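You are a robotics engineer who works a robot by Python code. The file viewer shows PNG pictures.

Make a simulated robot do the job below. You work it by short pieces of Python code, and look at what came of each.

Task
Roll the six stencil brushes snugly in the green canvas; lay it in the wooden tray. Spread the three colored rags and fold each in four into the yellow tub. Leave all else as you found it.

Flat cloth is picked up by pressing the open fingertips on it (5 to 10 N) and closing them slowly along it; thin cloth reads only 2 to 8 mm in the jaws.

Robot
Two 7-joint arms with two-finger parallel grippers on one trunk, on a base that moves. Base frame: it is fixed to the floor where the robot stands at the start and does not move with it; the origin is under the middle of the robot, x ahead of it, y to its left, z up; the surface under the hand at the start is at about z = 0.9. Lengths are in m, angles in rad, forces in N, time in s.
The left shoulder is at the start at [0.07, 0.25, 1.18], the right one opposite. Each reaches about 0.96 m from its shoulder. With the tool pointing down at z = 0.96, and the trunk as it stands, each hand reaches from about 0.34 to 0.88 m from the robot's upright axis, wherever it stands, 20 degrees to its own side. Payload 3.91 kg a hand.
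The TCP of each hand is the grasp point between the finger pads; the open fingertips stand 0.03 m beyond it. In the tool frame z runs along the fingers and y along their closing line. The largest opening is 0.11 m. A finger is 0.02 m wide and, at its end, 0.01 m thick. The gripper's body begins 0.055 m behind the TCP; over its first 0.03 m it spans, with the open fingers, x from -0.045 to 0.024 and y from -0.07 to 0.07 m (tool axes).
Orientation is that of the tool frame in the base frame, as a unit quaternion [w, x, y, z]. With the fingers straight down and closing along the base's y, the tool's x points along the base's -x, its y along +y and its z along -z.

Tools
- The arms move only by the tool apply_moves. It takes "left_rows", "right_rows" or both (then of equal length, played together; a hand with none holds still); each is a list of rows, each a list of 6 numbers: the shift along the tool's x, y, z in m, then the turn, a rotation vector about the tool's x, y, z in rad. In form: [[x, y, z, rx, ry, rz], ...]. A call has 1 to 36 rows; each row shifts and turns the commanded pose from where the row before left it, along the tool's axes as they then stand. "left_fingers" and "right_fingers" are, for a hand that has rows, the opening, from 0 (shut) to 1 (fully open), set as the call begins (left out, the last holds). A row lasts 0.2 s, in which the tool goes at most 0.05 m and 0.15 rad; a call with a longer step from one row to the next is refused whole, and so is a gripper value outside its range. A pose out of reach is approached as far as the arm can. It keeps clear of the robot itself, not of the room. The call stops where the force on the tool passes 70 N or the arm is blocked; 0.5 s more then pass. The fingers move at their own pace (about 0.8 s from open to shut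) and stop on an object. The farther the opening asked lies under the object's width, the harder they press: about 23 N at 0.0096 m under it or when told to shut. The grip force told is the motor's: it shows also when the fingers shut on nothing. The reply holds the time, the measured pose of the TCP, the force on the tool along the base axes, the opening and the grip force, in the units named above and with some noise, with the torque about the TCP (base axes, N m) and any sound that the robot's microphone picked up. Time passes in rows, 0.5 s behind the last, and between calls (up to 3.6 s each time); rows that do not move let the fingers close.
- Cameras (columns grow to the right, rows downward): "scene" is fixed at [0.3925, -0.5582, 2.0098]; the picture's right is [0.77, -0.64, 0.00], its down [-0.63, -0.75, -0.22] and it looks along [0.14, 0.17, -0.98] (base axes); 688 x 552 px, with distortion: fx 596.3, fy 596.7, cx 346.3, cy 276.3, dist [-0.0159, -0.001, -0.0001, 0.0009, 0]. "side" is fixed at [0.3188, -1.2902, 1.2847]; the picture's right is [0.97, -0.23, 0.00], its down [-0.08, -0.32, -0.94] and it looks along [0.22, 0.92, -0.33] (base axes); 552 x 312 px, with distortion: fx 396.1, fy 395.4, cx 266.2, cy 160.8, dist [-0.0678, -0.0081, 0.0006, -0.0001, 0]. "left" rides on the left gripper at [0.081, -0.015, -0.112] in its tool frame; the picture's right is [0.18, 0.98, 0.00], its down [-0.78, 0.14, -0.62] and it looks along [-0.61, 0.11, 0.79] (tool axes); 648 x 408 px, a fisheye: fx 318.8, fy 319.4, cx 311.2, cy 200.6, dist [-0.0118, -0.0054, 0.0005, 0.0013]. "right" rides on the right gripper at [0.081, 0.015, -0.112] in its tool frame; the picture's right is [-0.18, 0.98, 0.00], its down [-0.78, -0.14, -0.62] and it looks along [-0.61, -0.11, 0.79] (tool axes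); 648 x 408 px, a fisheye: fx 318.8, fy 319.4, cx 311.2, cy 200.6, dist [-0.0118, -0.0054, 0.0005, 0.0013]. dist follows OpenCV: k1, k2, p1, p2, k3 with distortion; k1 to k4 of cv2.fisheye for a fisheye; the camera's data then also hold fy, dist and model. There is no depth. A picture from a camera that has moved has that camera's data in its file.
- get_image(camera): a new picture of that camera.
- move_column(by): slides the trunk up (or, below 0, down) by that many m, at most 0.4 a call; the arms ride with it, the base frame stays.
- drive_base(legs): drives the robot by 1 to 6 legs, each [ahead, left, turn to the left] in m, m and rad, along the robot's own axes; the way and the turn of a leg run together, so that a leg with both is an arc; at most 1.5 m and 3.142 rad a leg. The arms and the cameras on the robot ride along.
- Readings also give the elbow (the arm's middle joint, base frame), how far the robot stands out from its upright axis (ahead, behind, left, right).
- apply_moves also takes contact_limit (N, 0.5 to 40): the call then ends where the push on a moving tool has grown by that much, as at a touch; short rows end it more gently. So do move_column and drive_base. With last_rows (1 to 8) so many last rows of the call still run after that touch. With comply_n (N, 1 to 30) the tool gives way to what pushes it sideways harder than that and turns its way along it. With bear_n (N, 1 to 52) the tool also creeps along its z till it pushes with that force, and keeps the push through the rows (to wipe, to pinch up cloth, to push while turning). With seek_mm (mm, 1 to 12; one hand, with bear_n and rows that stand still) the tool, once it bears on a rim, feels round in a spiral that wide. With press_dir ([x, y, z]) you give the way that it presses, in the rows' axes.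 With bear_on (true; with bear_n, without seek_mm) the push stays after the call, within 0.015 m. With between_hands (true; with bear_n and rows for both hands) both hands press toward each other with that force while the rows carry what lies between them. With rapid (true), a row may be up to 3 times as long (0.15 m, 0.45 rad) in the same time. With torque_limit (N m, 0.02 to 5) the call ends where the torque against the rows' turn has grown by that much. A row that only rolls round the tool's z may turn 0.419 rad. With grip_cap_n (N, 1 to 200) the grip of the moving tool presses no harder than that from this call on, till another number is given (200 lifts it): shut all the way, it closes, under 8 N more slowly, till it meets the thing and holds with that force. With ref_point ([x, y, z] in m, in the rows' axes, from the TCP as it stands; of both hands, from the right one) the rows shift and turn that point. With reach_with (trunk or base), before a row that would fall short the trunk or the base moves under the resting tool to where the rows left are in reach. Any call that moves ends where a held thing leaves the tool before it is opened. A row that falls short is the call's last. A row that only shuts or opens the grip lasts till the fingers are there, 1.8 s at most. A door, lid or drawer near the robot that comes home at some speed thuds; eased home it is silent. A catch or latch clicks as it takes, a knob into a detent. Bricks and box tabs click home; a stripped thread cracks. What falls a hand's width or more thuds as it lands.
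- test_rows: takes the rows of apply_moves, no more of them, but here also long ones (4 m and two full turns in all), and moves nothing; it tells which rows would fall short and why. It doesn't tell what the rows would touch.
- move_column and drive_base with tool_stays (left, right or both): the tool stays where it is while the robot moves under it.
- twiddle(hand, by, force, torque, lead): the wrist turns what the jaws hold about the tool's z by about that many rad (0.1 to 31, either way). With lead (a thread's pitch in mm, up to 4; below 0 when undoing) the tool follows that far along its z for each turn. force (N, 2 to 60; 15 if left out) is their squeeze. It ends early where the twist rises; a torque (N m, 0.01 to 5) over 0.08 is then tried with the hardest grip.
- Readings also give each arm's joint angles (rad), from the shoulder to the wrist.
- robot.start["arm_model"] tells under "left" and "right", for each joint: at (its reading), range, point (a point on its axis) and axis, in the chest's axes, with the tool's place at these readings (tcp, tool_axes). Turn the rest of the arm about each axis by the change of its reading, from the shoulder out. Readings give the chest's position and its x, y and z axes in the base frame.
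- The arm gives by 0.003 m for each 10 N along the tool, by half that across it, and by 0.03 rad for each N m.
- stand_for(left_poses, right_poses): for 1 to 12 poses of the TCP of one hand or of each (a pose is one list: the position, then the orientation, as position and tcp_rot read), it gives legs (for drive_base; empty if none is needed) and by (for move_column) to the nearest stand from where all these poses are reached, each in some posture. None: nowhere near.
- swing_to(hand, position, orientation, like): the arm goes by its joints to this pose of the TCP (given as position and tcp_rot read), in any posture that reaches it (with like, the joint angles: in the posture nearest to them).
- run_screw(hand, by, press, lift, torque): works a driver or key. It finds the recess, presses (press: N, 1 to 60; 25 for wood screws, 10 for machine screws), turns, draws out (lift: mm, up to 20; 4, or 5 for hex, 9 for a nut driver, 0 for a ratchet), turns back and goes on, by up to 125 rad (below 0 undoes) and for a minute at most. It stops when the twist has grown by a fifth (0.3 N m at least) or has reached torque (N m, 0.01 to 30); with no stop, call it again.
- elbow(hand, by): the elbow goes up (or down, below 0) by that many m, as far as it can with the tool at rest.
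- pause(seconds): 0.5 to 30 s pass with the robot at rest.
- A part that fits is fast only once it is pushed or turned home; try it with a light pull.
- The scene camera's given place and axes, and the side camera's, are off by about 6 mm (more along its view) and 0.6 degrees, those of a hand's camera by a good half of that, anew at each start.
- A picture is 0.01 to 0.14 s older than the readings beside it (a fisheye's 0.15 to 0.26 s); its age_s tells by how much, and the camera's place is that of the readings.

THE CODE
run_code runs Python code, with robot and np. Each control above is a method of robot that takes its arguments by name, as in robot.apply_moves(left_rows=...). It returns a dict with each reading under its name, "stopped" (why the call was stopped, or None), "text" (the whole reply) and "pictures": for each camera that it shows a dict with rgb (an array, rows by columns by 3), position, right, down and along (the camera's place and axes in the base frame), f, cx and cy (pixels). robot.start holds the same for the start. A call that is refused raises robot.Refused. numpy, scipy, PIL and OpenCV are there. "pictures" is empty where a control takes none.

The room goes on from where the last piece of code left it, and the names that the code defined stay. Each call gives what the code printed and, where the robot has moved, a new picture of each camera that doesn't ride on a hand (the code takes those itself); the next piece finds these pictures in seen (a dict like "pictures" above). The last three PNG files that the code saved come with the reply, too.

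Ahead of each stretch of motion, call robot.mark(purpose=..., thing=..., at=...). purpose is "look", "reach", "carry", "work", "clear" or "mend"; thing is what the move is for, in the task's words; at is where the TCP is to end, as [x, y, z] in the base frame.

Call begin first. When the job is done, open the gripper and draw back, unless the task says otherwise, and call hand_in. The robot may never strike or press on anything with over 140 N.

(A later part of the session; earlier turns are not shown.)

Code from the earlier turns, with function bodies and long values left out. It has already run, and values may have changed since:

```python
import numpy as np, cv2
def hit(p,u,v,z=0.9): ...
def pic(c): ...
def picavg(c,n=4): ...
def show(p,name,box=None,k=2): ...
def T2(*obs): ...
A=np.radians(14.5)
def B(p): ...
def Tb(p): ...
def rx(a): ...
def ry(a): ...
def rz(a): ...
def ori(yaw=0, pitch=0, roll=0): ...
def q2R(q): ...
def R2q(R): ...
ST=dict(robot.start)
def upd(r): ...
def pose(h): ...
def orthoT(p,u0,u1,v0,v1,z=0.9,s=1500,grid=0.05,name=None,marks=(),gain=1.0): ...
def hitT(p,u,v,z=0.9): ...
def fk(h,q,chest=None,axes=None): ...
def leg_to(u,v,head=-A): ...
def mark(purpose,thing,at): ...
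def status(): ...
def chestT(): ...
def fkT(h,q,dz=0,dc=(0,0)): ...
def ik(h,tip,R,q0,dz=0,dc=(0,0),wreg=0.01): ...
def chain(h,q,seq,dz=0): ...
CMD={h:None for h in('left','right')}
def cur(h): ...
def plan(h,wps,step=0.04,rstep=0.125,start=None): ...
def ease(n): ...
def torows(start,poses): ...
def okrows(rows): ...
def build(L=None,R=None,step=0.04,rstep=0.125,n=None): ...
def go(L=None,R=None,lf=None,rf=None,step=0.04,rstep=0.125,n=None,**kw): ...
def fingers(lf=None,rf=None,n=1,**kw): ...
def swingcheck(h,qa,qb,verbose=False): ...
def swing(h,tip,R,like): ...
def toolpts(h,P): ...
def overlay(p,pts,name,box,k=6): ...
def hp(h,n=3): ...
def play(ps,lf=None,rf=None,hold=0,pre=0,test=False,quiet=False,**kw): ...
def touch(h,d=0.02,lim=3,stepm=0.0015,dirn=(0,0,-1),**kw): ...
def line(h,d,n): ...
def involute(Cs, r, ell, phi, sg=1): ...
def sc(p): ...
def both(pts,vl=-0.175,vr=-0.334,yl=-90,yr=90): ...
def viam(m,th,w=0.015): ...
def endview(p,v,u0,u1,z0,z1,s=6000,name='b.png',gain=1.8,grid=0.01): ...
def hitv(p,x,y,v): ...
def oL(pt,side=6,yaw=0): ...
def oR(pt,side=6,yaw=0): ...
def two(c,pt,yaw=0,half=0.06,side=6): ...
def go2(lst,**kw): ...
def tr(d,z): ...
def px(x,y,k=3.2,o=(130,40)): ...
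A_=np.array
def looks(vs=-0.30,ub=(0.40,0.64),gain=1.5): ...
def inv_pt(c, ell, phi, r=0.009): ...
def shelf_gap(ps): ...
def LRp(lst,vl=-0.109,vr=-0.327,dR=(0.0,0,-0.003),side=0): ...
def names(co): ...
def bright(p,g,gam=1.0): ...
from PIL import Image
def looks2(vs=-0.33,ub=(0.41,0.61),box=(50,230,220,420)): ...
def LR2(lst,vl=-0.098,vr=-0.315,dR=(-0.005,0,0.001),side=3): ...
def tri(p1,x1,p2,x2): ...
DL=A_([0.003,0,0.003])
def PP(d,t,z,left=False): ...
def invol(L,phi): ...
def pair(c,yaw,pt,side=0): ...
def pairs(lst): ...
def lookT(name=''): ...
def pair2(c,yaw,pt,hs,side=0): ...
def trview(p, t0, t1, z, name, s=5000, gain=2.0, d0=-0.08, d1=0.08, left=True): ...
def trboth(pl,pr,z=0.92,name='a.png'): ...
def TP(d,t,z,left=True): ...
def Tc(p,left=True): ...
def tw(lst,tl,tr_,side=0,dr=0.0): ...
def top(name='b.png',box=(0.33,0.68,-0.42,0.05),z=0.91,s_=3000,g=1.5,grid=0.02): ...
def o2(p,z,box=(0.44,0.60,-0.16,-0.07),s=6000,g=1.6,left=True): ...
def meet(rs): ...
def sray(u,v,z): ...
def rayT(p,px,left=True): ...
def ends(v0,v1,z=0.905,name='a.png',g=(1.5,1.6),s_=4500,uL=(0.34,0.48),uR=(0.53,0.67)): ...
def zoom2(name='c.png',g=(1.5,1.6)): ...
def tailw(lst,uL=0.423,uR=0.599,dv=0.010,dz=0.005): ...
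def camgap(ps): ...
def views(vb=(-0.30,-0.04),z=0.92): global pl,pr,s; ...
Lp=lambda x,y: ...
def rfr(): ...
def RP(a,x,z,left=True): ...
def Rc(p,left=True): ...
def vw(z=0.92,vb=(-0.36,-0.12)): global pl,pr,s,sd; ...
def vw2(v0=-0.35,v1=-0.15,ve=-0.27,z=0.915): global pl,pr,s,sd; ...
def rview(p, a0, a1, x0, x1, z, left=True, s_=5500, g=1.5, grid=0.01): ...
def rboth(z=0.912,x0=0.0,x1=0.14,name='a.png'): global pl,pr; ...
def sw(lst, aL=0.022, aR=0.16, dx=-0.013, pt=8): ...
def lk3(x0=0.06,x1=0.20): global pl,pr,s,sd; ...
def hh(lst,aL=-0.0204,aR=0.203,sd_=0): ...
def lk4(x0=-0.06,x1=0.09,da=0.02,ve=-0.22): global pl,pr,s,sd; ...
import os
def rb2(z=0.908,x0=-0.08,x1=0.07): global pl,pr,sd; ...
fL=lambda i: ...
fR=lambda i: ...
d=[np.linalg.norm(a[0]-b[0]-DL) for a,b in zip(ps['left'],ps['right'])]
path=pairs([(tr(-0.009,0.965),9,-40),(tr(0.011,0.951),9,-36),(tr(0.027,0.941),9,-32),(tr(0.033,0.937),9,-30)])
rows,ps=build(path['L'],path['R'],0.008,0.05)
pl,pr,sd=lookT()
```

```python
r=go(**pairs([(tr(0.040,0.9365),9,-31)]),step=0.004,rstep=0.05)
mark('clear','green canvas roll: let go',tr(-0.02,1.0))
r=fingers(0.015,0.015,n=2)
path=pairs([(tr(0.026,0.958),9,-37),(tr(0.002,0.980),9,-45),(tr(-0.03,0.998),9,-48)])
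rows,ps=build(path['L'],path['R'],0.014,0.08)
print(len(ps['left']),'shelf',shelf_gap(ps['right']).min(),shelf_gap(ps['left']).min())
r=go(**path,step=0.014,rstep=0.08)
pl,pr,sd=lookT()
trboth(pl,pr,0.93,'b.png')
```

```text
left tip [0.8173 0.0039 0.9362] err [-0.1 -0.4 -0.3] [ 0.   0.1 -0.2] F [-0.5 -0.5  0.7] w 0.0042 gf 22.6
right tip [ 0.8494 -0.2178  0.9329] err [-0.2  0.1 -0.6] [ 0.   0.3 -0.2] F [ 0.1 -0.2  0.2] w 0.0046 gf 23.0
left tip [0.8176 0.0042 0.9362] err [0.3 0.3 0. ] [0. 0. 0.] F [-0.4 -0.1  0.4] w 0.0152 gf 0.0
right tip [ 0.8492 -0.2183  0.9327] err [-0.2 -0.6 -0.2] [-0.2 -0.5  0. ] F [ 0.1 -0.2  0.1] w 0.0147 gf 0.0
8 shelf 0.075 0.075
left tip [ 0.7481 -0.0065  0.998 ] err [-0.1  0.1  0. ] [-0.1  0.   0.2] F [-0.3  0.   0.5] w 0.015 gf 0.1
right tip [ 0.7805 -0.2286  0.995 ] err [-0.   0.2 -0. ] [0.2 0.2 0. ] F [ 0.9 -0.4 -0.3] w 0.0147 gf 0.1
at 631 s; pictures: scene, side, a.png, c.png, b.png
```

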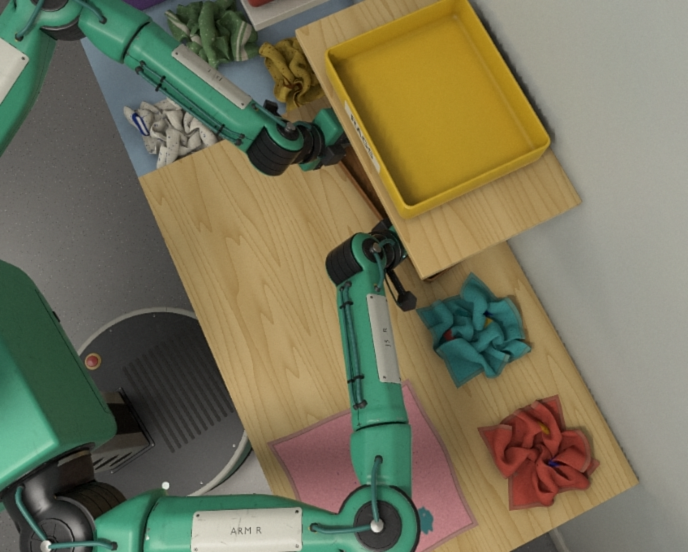

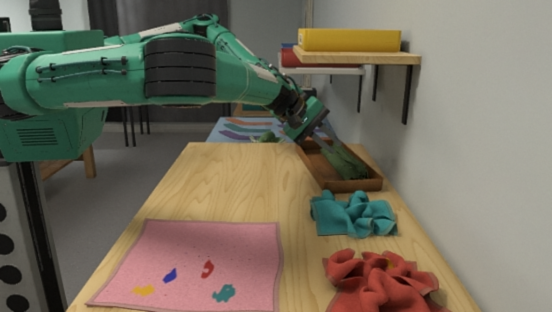

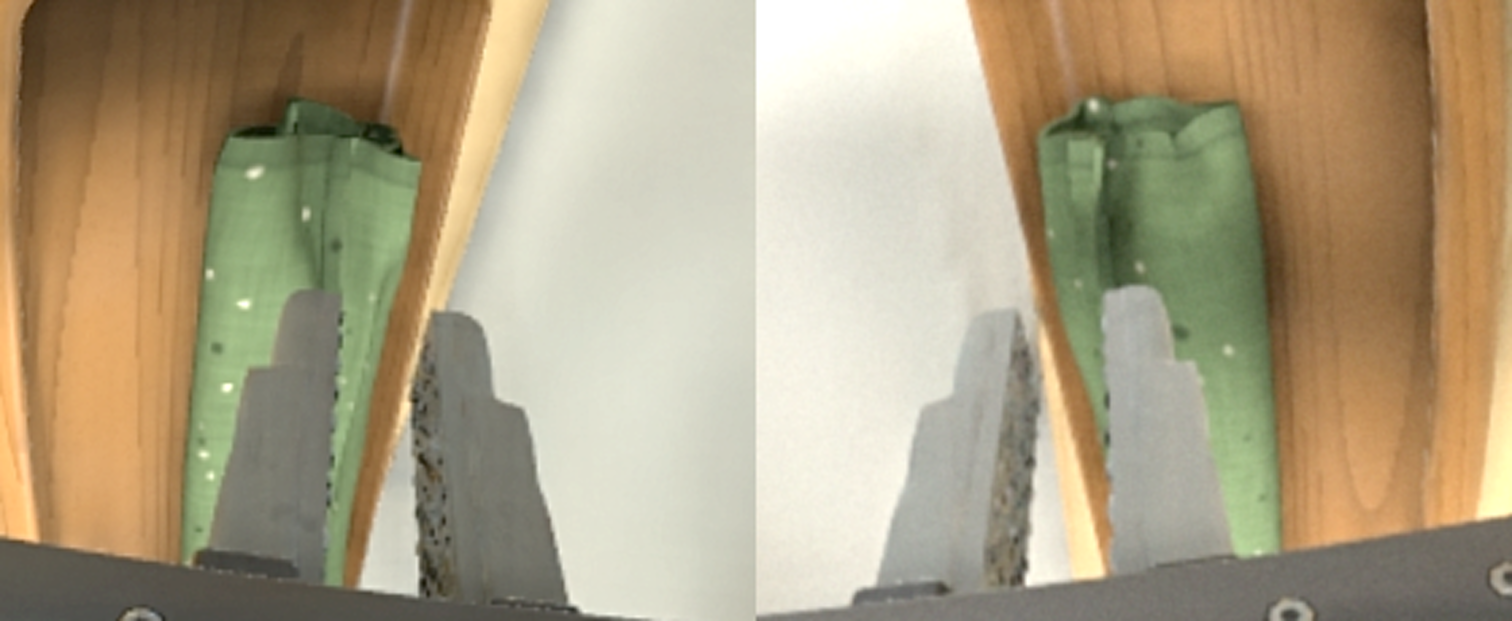

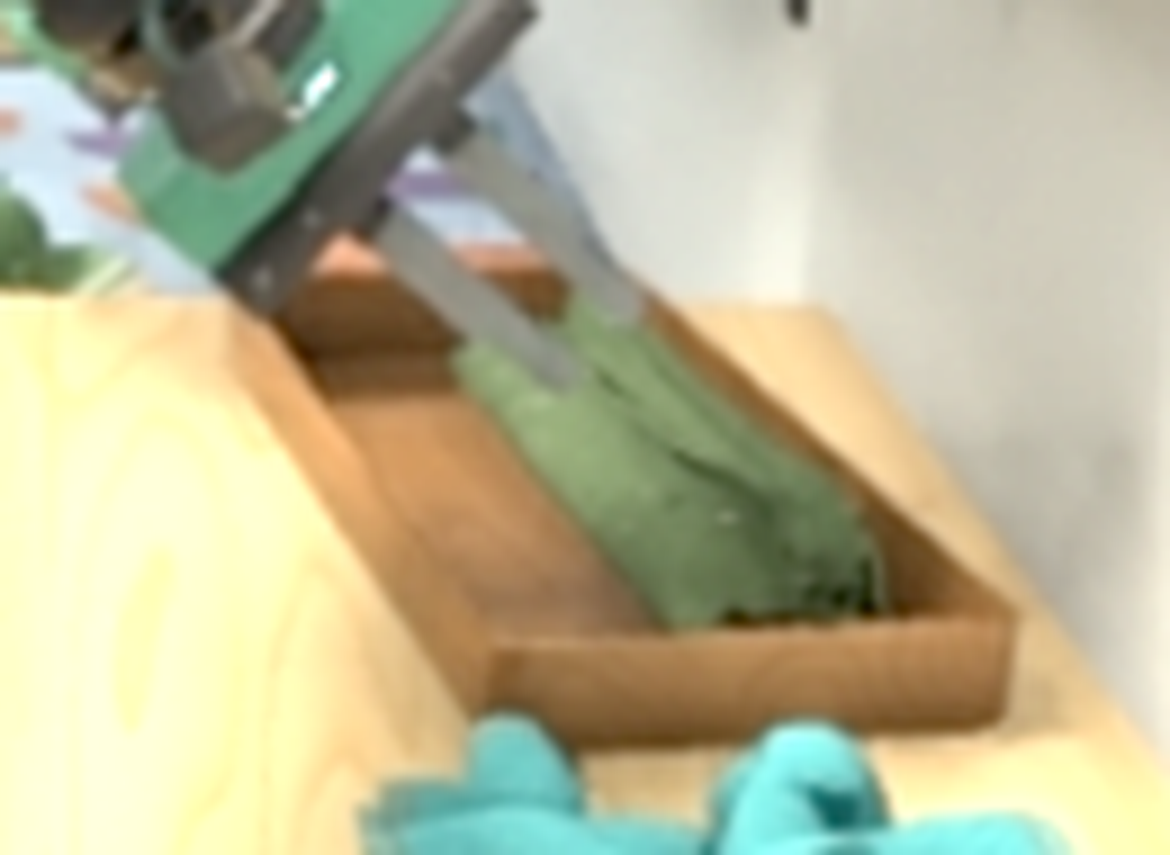

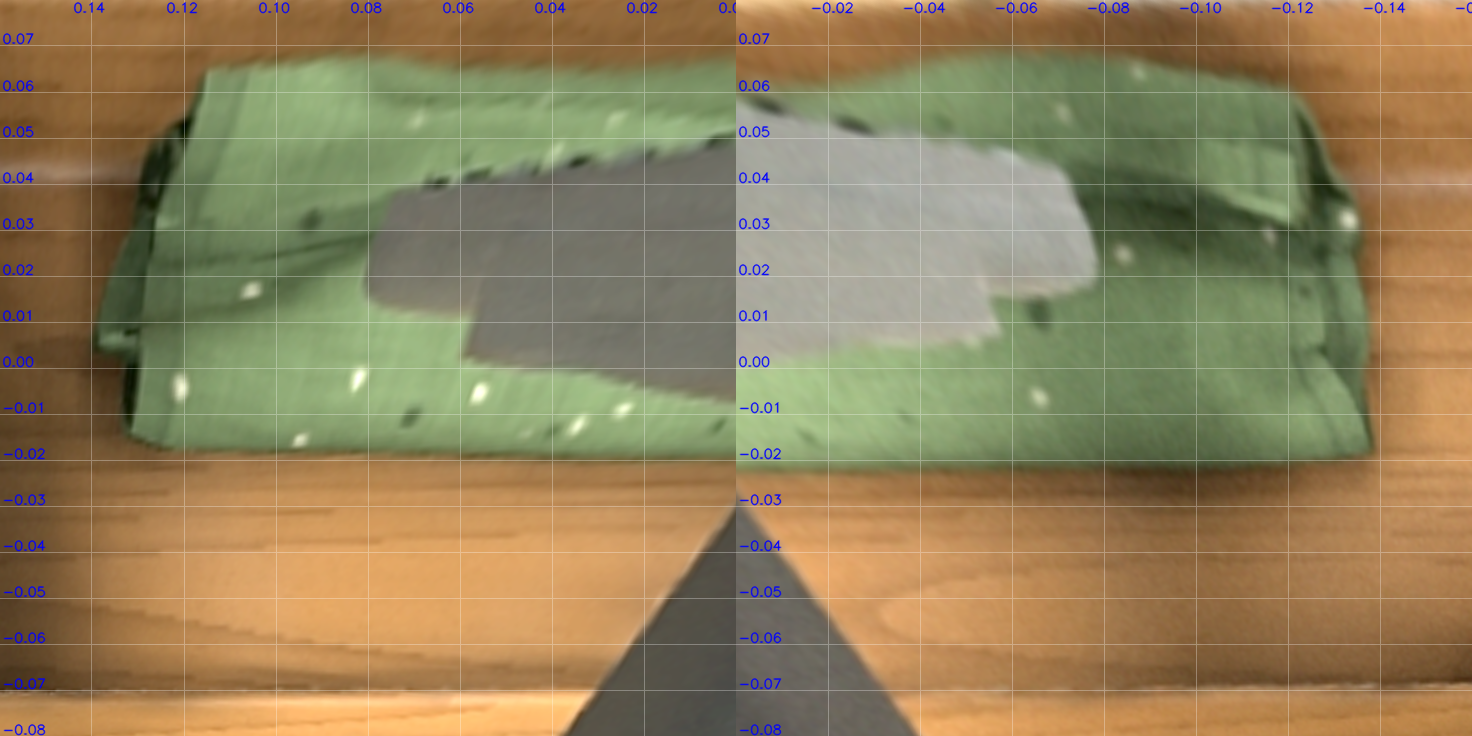

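```python
s=picavg('scene',12); sd=picavg('side',12)
orthoT(sc(s),0.28,0.96,-0.86,-0.26,0.905,1700,0.02,'a.png',gain=1.2)
orthoT(sd,0.28,0.96,-0.86,-0.26,0.900,1500,0.02,'b.png',gain=1.2)
orthoT(sc(s),0.64,0.96,-0.36,0.10,1.274,2500,0.02,'c.png',gain=1.0)
status()
```

```text
left tip [ 0.7481 -0.0065  0.998 ] z [ 0.73  0.12 -0.67] y [0.66 0.11 0.74] F [-0.3  0.   0.5] w 0.015 gf 0.1 elb [0.38 0.25 1.27] q [ 1.84  0.4  -2.03  1.68  0.88 -1.04  0.03]
right tip [ 0.7805 -0.2286  0.995 ] z [ 0.73  0.12 -0.67] y [-0.66 -0.1  -0.74] F [ 0.9 -0.4 -0.3] w 0.0147 gf 0.1 elb [ 0.49 -0.59  1.23] q [ 1.72  0.61 -1.86  1.74  0.8  -1.08 -0.14]
base [ 0.013 -0.202] 9.0 chest z 1.1815 t 631.4 stopped None
at 631 s; pictures: a.png, b.png, c.png
```

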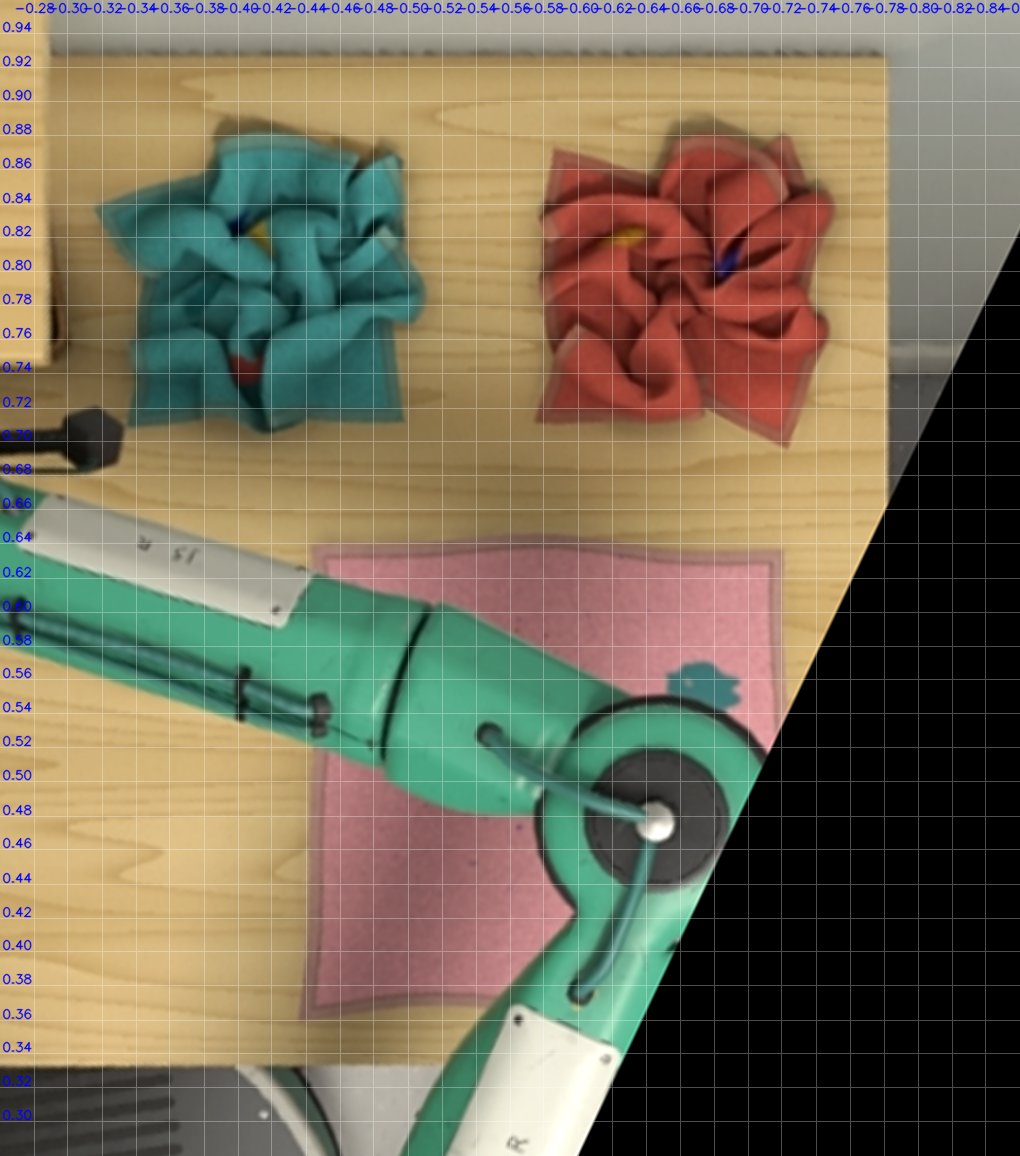

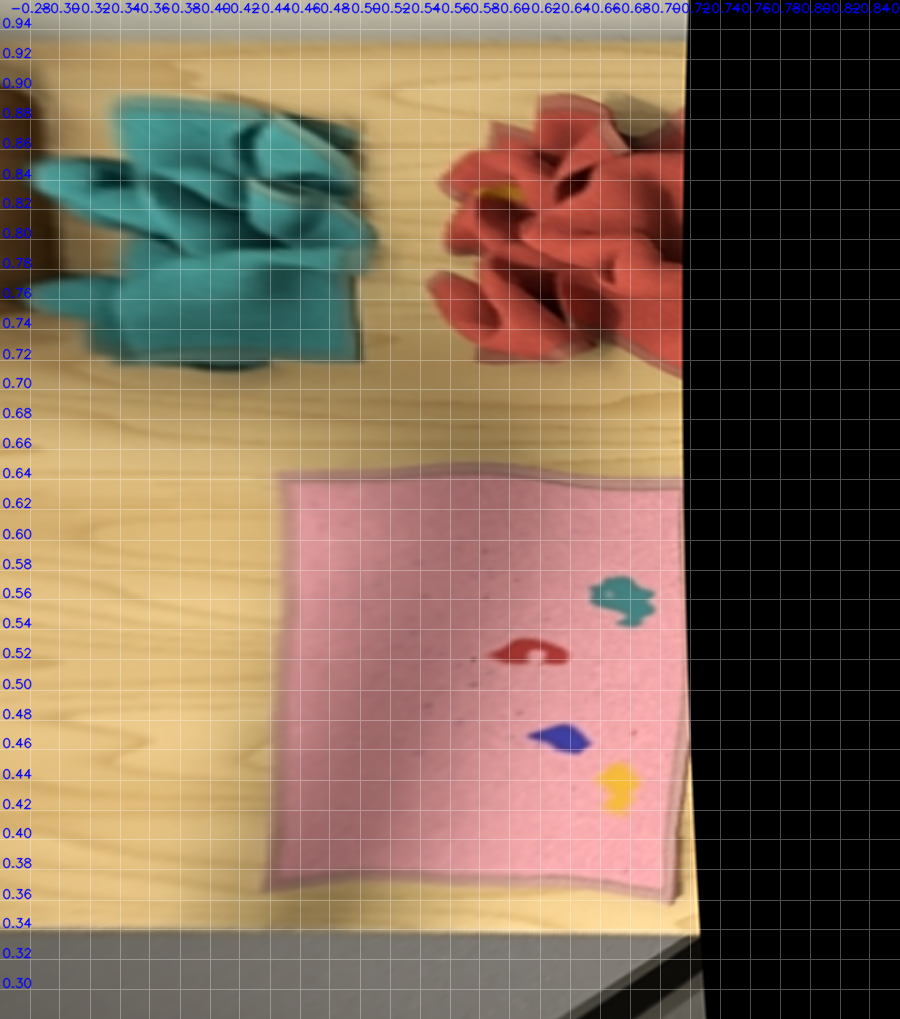

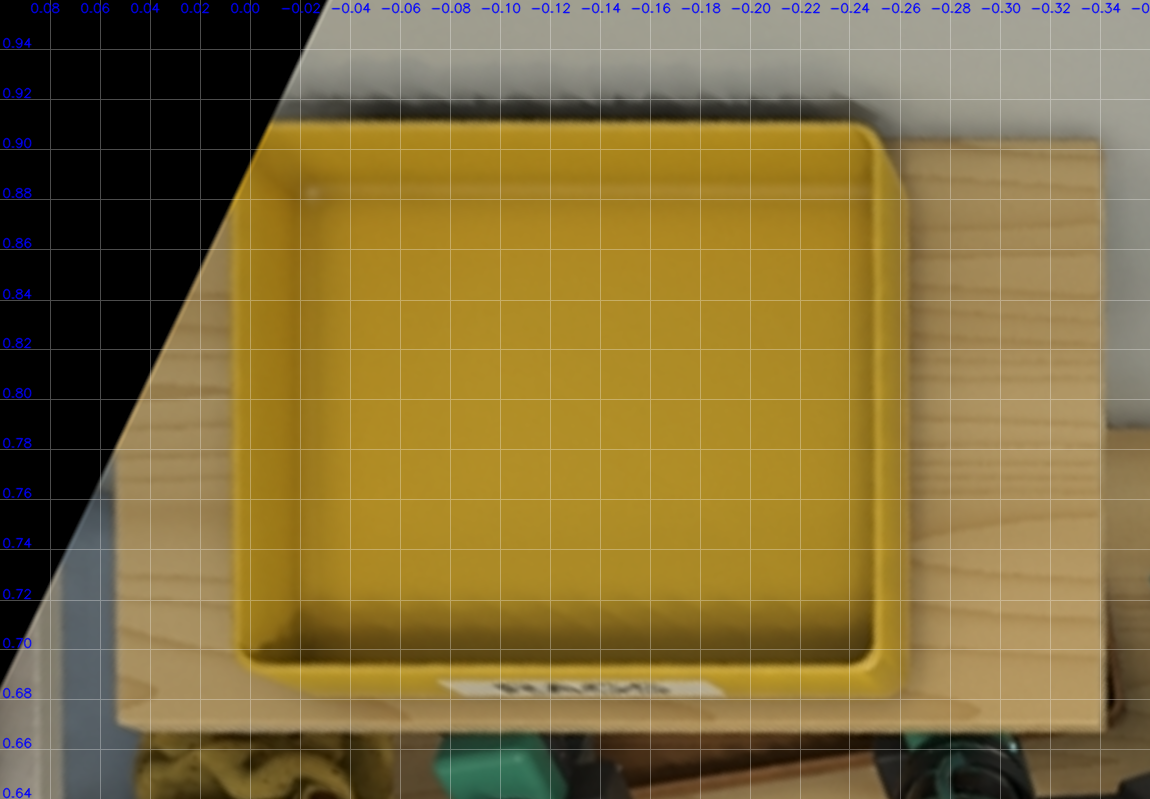

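```python
def inbase(f,l,z):
    x,y,hh_=ST['robot x, y, heading']; b=Tb([x,y,0]); a=hh_+A
    return A_([b[0]+f*np.cos(a)-l*np.sin(a),b[1]+f*np.sin(a)+l*np.cos(a),z])
P1=pair(tr(-0.14,1.012),9,-42)
Lw=[P1[0],(inbase(0.52,0.115,1.01),oL(-20,2,9)),(inbase(0.40,0.115,0.99),oL(-3,3,9))]
Rw=[P1[1],(inbase(0.52,-0.135,1.007),oR(-20,2,9)),(inbase(0.39,-0.135,0.987),oR(-3,3,9))]
rows,ps=build(Lw,Rw,0.04,0.125); print(len(ps['left']),shelf_gap(ps['right']).min(),shelf_gap(ps['left']).min())
r=go(L=Lw,R=Rw,test=True)
if 'every row' in r['text']:
    mark('reach','pink rag: near corners',A_([0.365,-0.449,0.99]))
    r=go(L=Lw,R=Rw,lf=0.022,rf=0.022)
    leg=leg_to(-0.025,-0.565); print(leg)
    r=upd(robot.drive_base(legs=[leg])); print(r['stopped'])
    CMD['left']=CMD['right']=None
    status()
    pl=hp('left',6);pr=hp('right',6)
    Image.fromarray(np.hstack([bright(pl,1.0,1)['rgb'],bright(pr,1.0,1)['rgb']])).save('a.png')
```

```text
10 0.102 0.129
every row is in reach
left tip [ 0.3898 -0.0259  0.9897] err [-0.5  0.3 -0.3] [-0.1  0.2 -0. ] F [-0.4 -0.2  0.5] w 0.0221 gf 0.0
right tip [ 0.42   -0.2746  0.9871] err [0.5 0.2 0.1] [ 0.1 -0.3  0.1] F [0.  0.2 0.7] w 0.0218 gf 0.0
[-0.06660340211537838, -0.3588123373545116, -0.1570727415391778]
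None
left tip [ 0.3734 -0.4501  0.9896] z [ 0.05 -0.05 -1.  ] y [ 1.   -0.01  0.05] F [-0.3 -0.3  0.7] w 0.0221 gf 0.1 elb [ 0.35 -0.08  1.3 ] q [ 1.98  0.67 -1.9   2.34  1.7  -1.25  0.04]
right tip [ 0.3623 -0.6997  0.9873] z [ 0.06  0.05 -1.  ] y [-1.    0.01 -0.06] F [-0.1  0.2  1. ] w 0.0218 gf 0.0 elb [ 0.33 -1.08  1.25] q [ 1.81  0.78 -1.73  2.4   1.63 -1.4   0.03]
base [-0.025 -0.553] -0.5 chest z 1.1808 t 637.1 stopped None
at 637 s; pictures: scene, side, a.png
```

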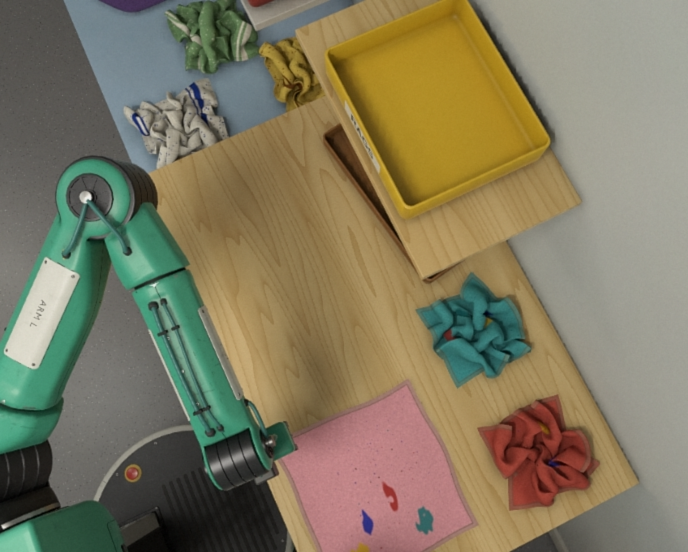

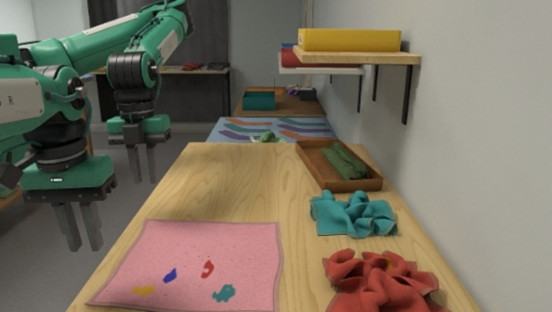

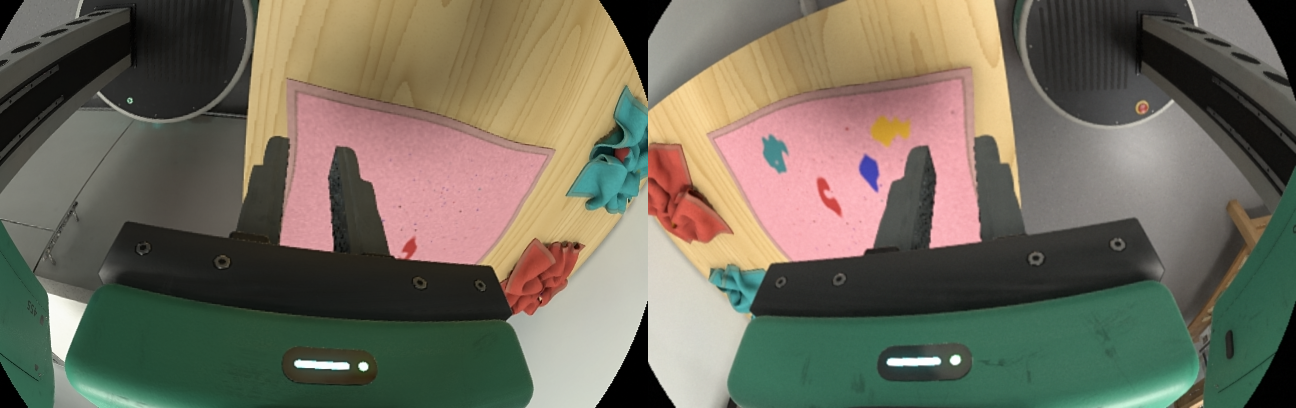

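```python
def oview(p,u0,u1,v0,v1,z,left=True,s_=4000,g=1.0,grid=0.01):
    q=dict(p)
    if not left: q['position']=p['position']+B(DL)
    orthoT(bright(q,g,0.9),u0,u1,v0,v1,z,s_,grid,'tmp.png'); im=np.array(Image.open('tmp.png')); os.remove('tmp.png'); return im
def hcat(ims):
    H=min(i.shape[0] for i in ims); return np.hstack([i[:H] for i in ims])
Image.fromarray(hcat([oview(pl,0.32,0.68,-0.58,-0.40,0.904,s_=3200,grid=0.02),oview(pr,0.32,0.68,-0.76,-0.58,0.904,False,s_=3200,grid=0.02)])).save('a.png')
```

```text
at 637 s; pictures: a.png
```

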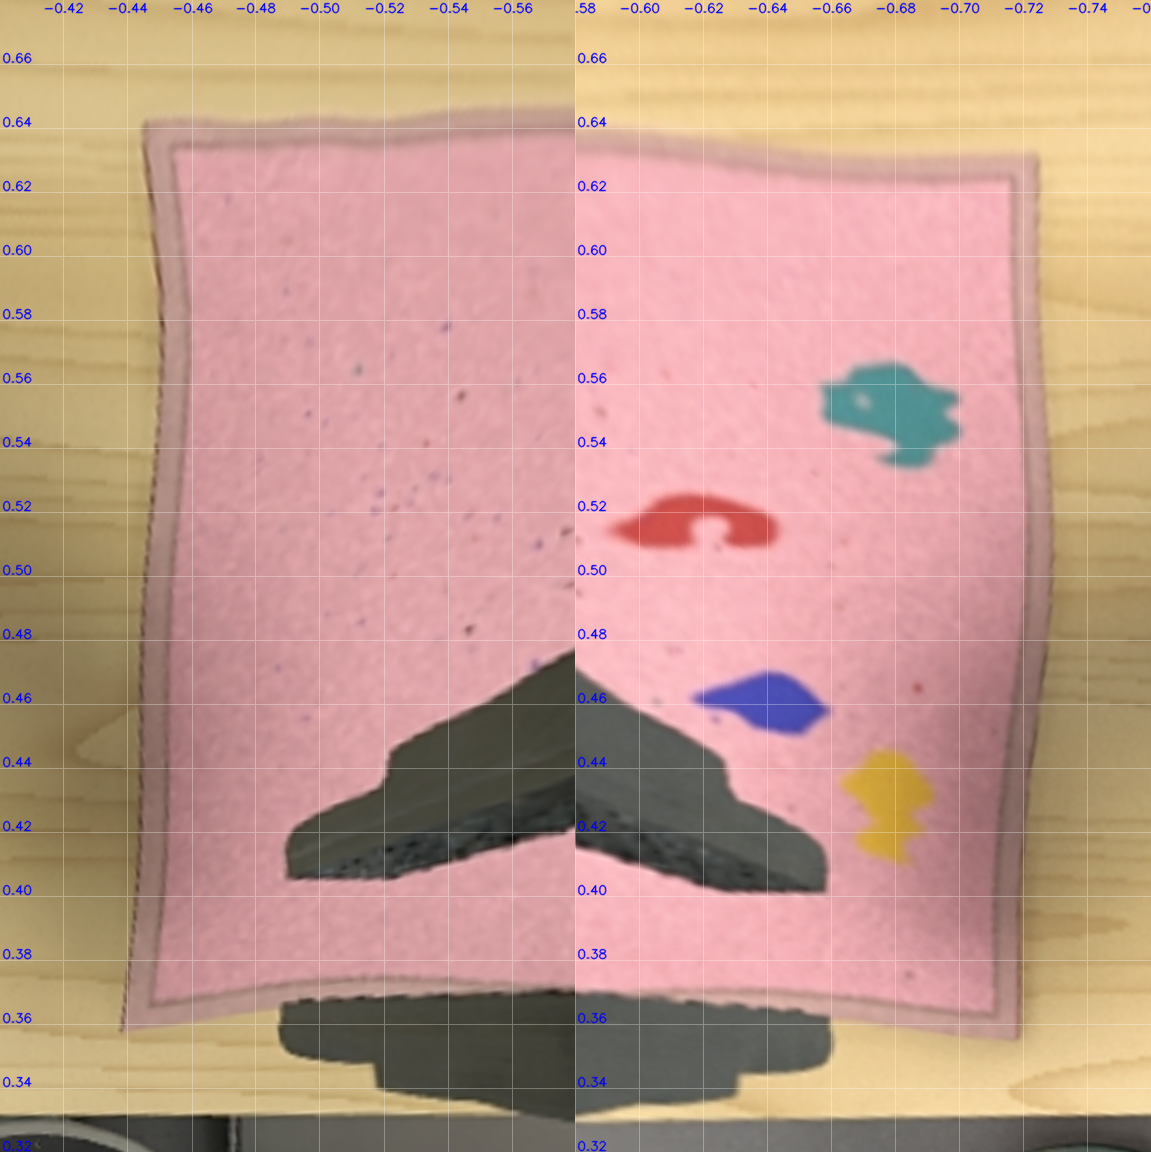

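```python
def PR(u,v,z): return A_([u,v,z])-DL
def cview(h,p,half=0.05,z=0.905,s_=7000,g=1.0):
    c=pose(h)[0]+(0 if h=='left' else DL)
    return oview(p,c[0]-half,c[0]+half,c[1]-half,c[1]+half,z,h=='left',s_,g)
def lkc(z=0.905,g=1.0,half=0.05):
    global pl,pr
    pl=hp('left',5);pr=hp('right',5)
    Image.fromarray(hcat([cview('left',pl,half,z,int(350/half),g),cview('right',pr,half,z,int(350/half),g)])).save('a.png')
    Image.fromarray(cv2.resize(np.hstack([bright(pl,g,0.9)['rgb'][60:230,215:405],bright(pr,g,0.9)['rgb'][60:230,225:415]]),None,fx=4,fy=4,interpolation=cv2.INTER_CUBIC)).save('b.png')
mark('reach','pink rag: near corners',A_([0.366,-0.451,0.904]))
r=go(L=[(A_([0.366,-0.451,0.93]),oL(-3,0,0)),(A_([0.366,-0.451,0.9075]),oL(-3,0,0))],R=[(PR(0.363,-0.706,0.93),oR(-3,0,0)),(PR(0.363,-0.706,0.9075),oR(-3,0,0))],step=0.025)
r=play({'left':[cur('left')]*4,'right':[cur('right')]*4},bear_n=6)
lkc()
```

```text
left tip [ 0.3666 -0.45    0.9076] err [0.6 1.  0.1] [-0.2 -0.1 -0.3] F [-0.7 -0.3  0.6] w 0.0221 gf 0.0
right tip [ 0.3599 -0.7049  0.9048] err [-0.1  1.1  0.3] [-0.2  0.1 -0.2] F [-0.1  0.4  1. ] w 0.0218 gf 0.1
left tip [ 0.3677 -0.4505  0.9029] err [ 1.1 -0.5 -4.7] [0. 0. 0.] F [-0.8 -1.   5.8] w 0.0222 gf 0.2
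right tip [ 0.3599 -0.7049  0.9011] err [ 0.   0.  -3.7] [ 0.1 -0.1  0. ] F [0.6 2.8 5.5] w 0.0214 gf 0.1
at 640 s; pictures: scene, side, a.png, b.png
```

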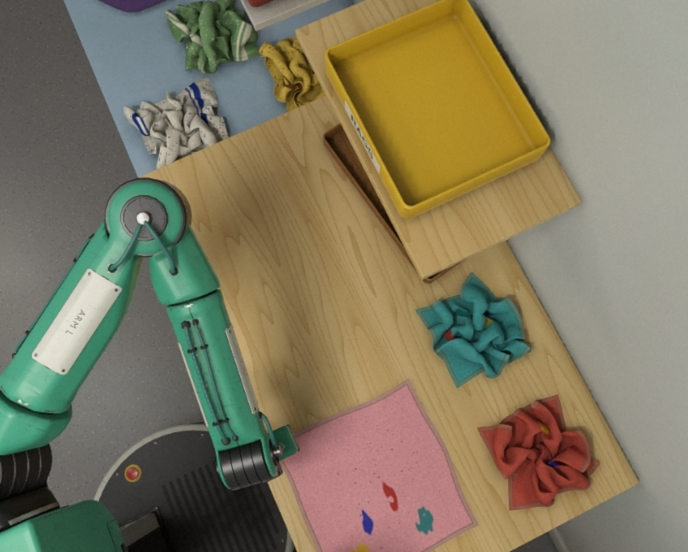

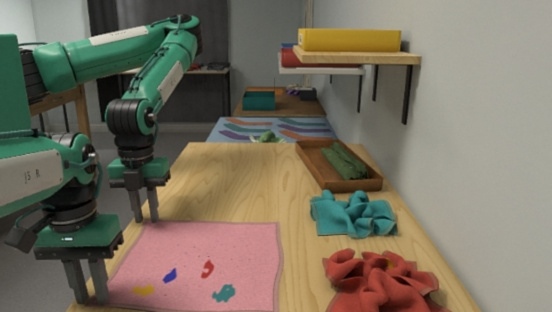

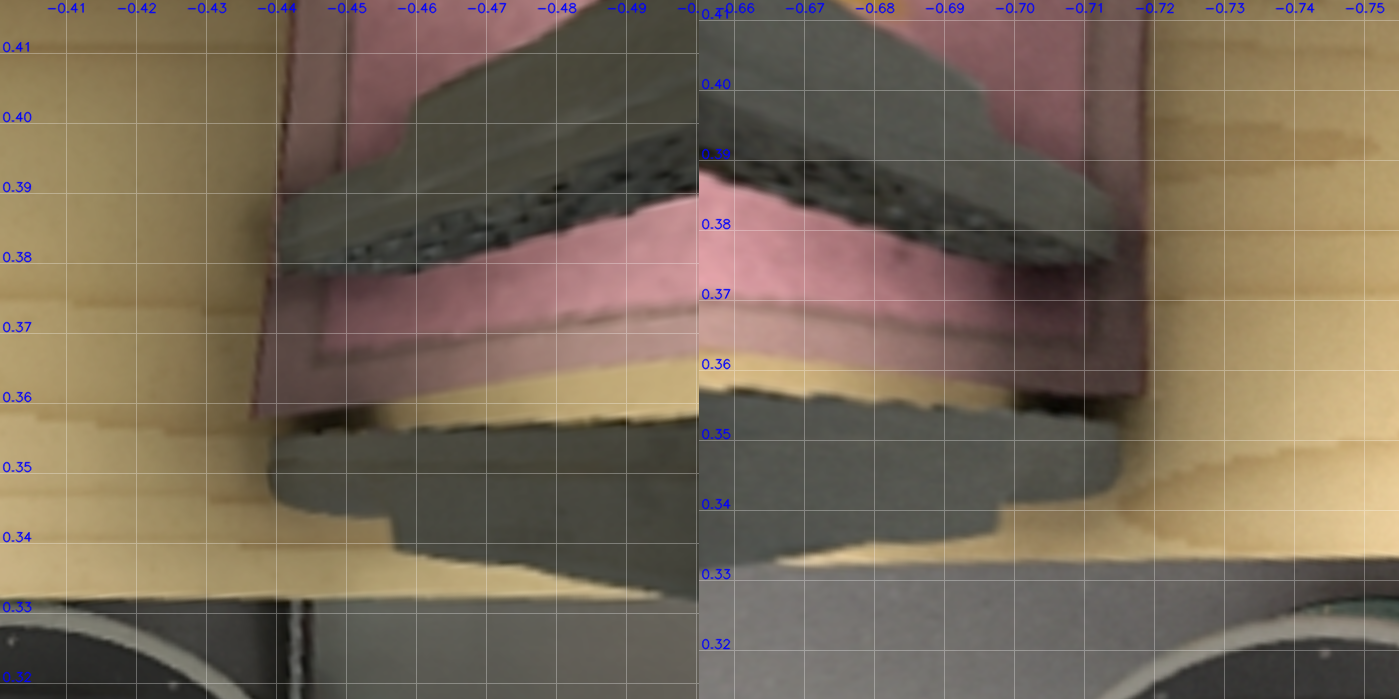

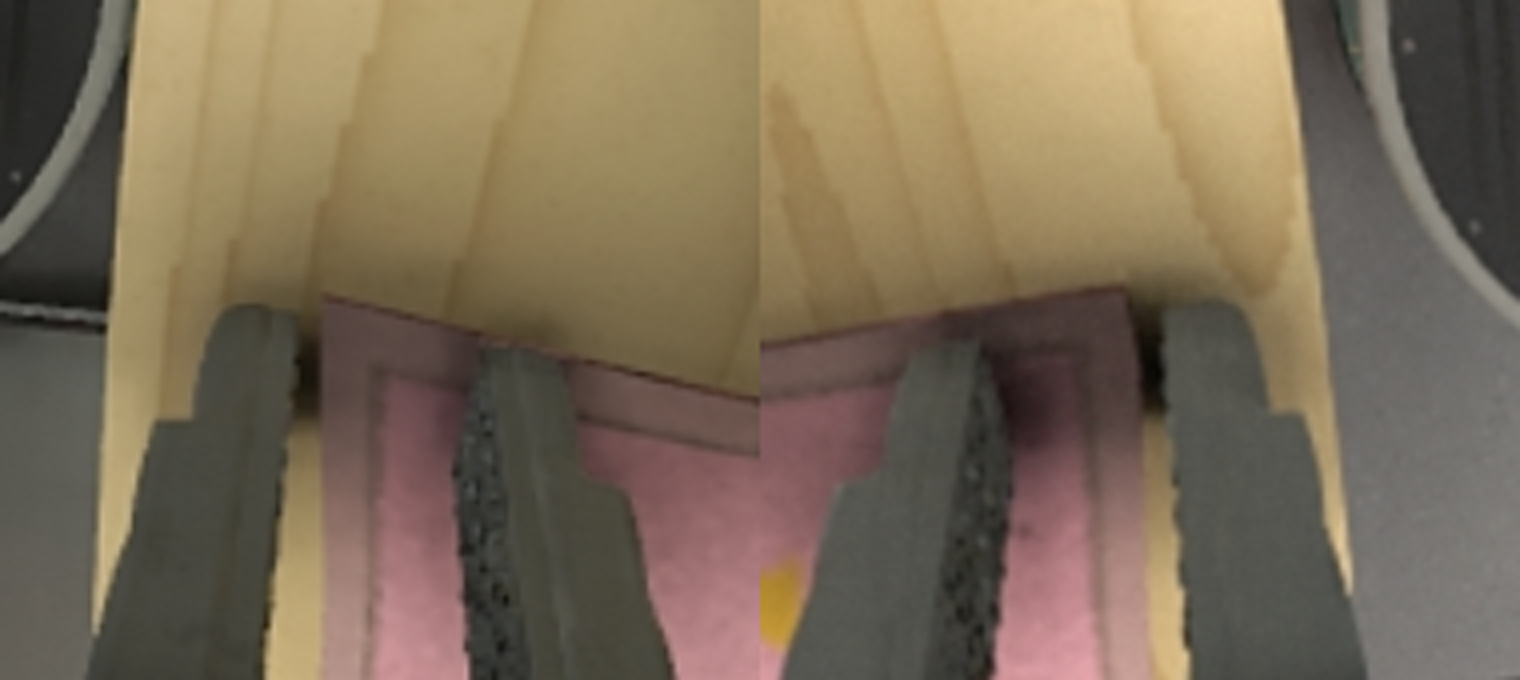

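```python
def pinch(dl,dr,oriL,oriR,n=8,bear=6):
    # dl, dr: shift of each hand while it closes; oriL/oriR: functions of 0..1
    pL,_=cur('left'); pR,_=cur('right')
    ps={'left':[(pL+A_(dl)*(i+1)/n,oriL((i+1)/n)) for i in range(n)],'right':[(pR+A_(dr)*(i+1)/n,oriR((i+1)/n)) for i in range(n)]}
    return play(ps,lf=0,rf=0,bear_n=bear,grip_cap_n=7.8,hold=2)
r=pinch((0.008,0,0),(0.008,0,0),lambda f:oL(-3-3*f,0,0),lambda f:oR(-3-3*f,0,0))
lkc(g=1.4)
```

```text
left tip [ 0.3752 -0.4507  0.9034] err [-0.5 -0.1  0.4] [ 0.  -0.1  0.4] F [-0.7  0.2  7.1] w 0.0 gf 17.8
right tip [ 0.3681 -0.7053  0.9016] err [ 0.2 -0.4  0.4] [-0.2 -0.4 -0.1] F [-0.7 -0.1  5.7] w 0.0027 gf 8.9
at 643 s; pictures: scene, side, a.png, b.png
```

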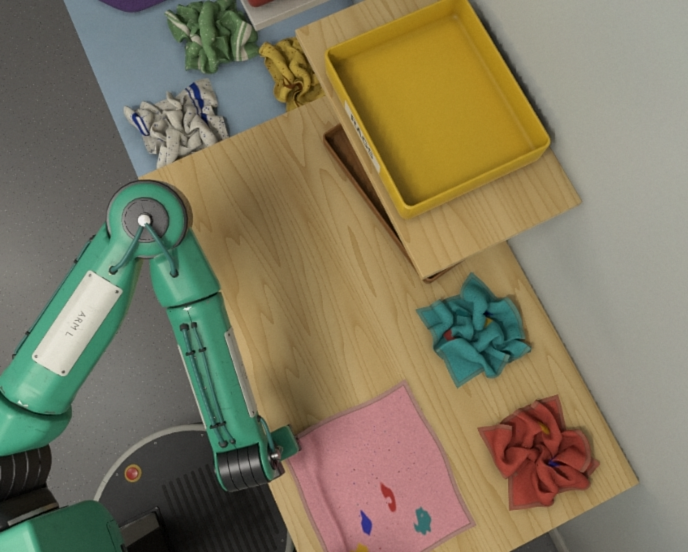

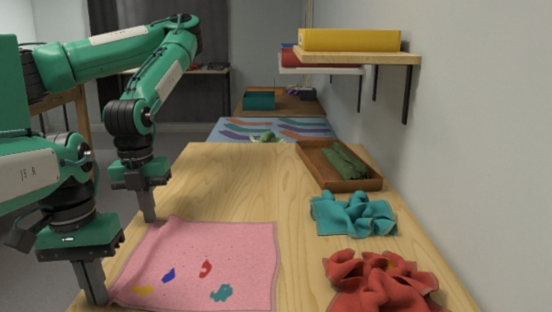

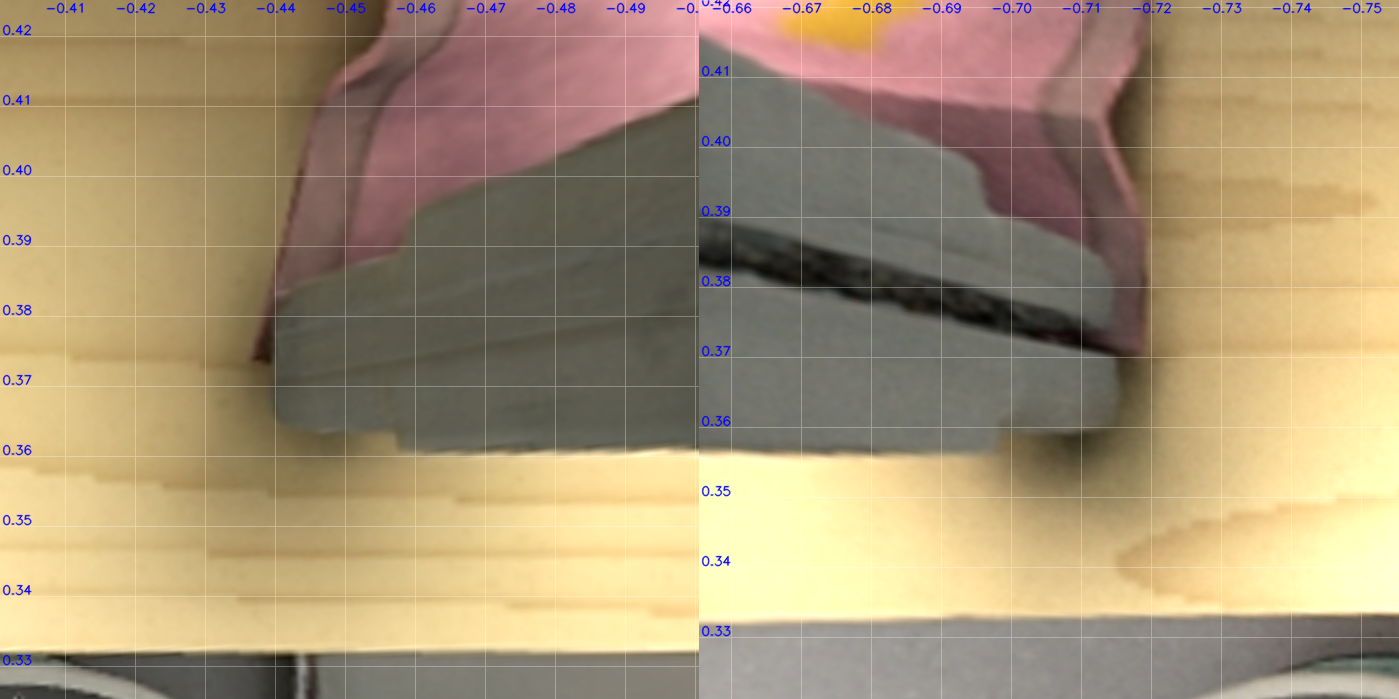

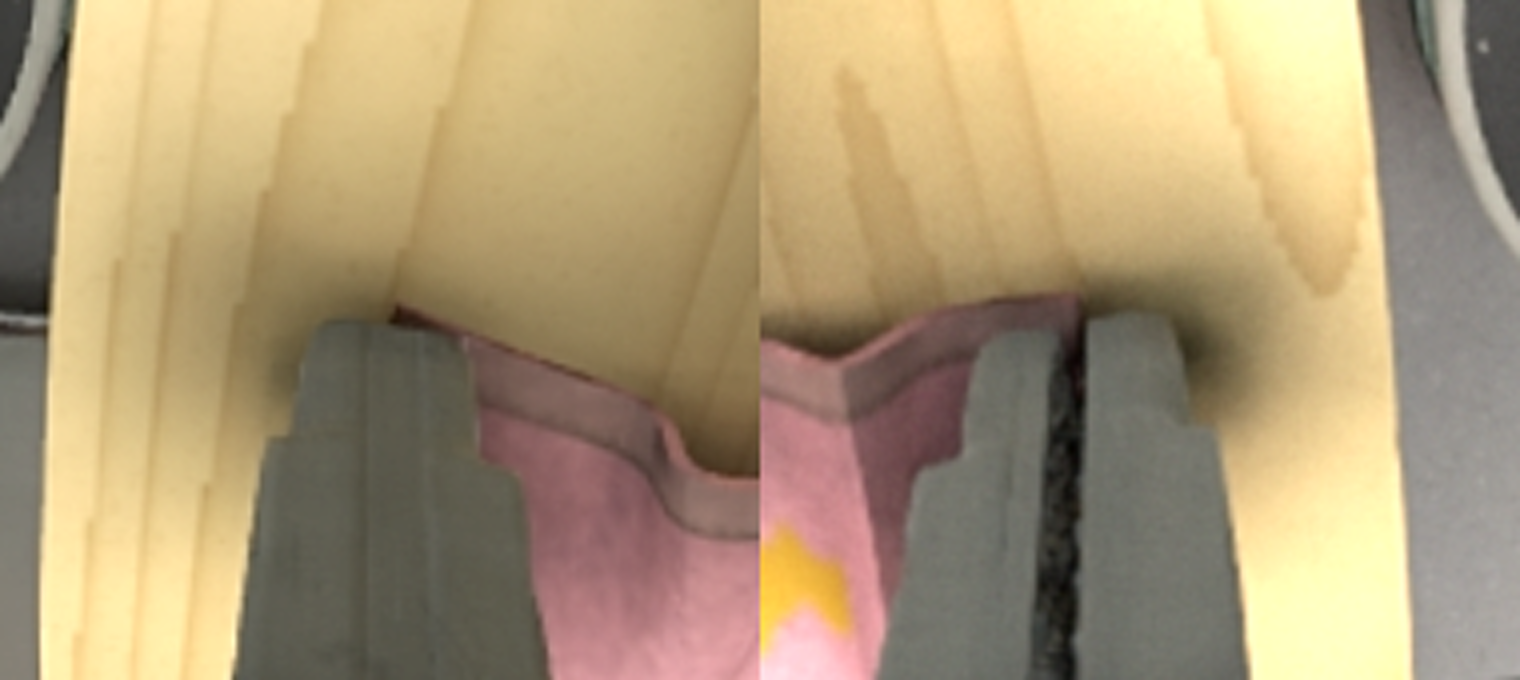

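```python
mark('mend','pink rag: pinch the near corners anew',A_([0.395,-0.452,0.904]))
r=play({'left':line('left',(0,0,0.006),1),'right':line('right',(0,0,0.006),1)},lf=0.012,rf=0.012,grip_cap_n=200,hold=1)
r=go(L=[(A_([0.380,-0.453,0.922]),oL(-3,0,0)),(A_([0.394,-0.454,0.920]),oL(0,0,0))],R=[(PR(0.376,-0.706,0.922),oR(-3,0,0)),(PR(0.392,-0.706,0.920),oR(0,0,0))],lf=0.032,rf=0.032,step=0.012)
lkc(g=1.3)
```

```text
left tip [ 0.3751 -0.4504  0.9072] err [-0.1  0.3 -2.2] [ 0.   0.  -0.2] F [-0.2 -0.4  0.7] w 0.012 gf 0.0
right tip [ 0.3681 -0.7056  0.9051] err [-0.  -0.2 -2.5] [0.  0.4 0.4] F [-0.   0.4  0.7] w 0.0117 gf 0.2
left tip [ 0.3942 -0.4538  0.9202] err [0.2 0.2 0.2] [-0.   0.2 -0. ] F [-0.4 -0.4  0.3] w 0.032 gf 0.2
right tip [ 0.3887 -0.706   0.9166] err [-0.3  0.  -0.4] [ 0.2  0.  -0.2] F [-0.1  0.2  1. ] w 0.0317 gf 0.1
at 645 s; pictures: scene, side, a.png, b.png
```

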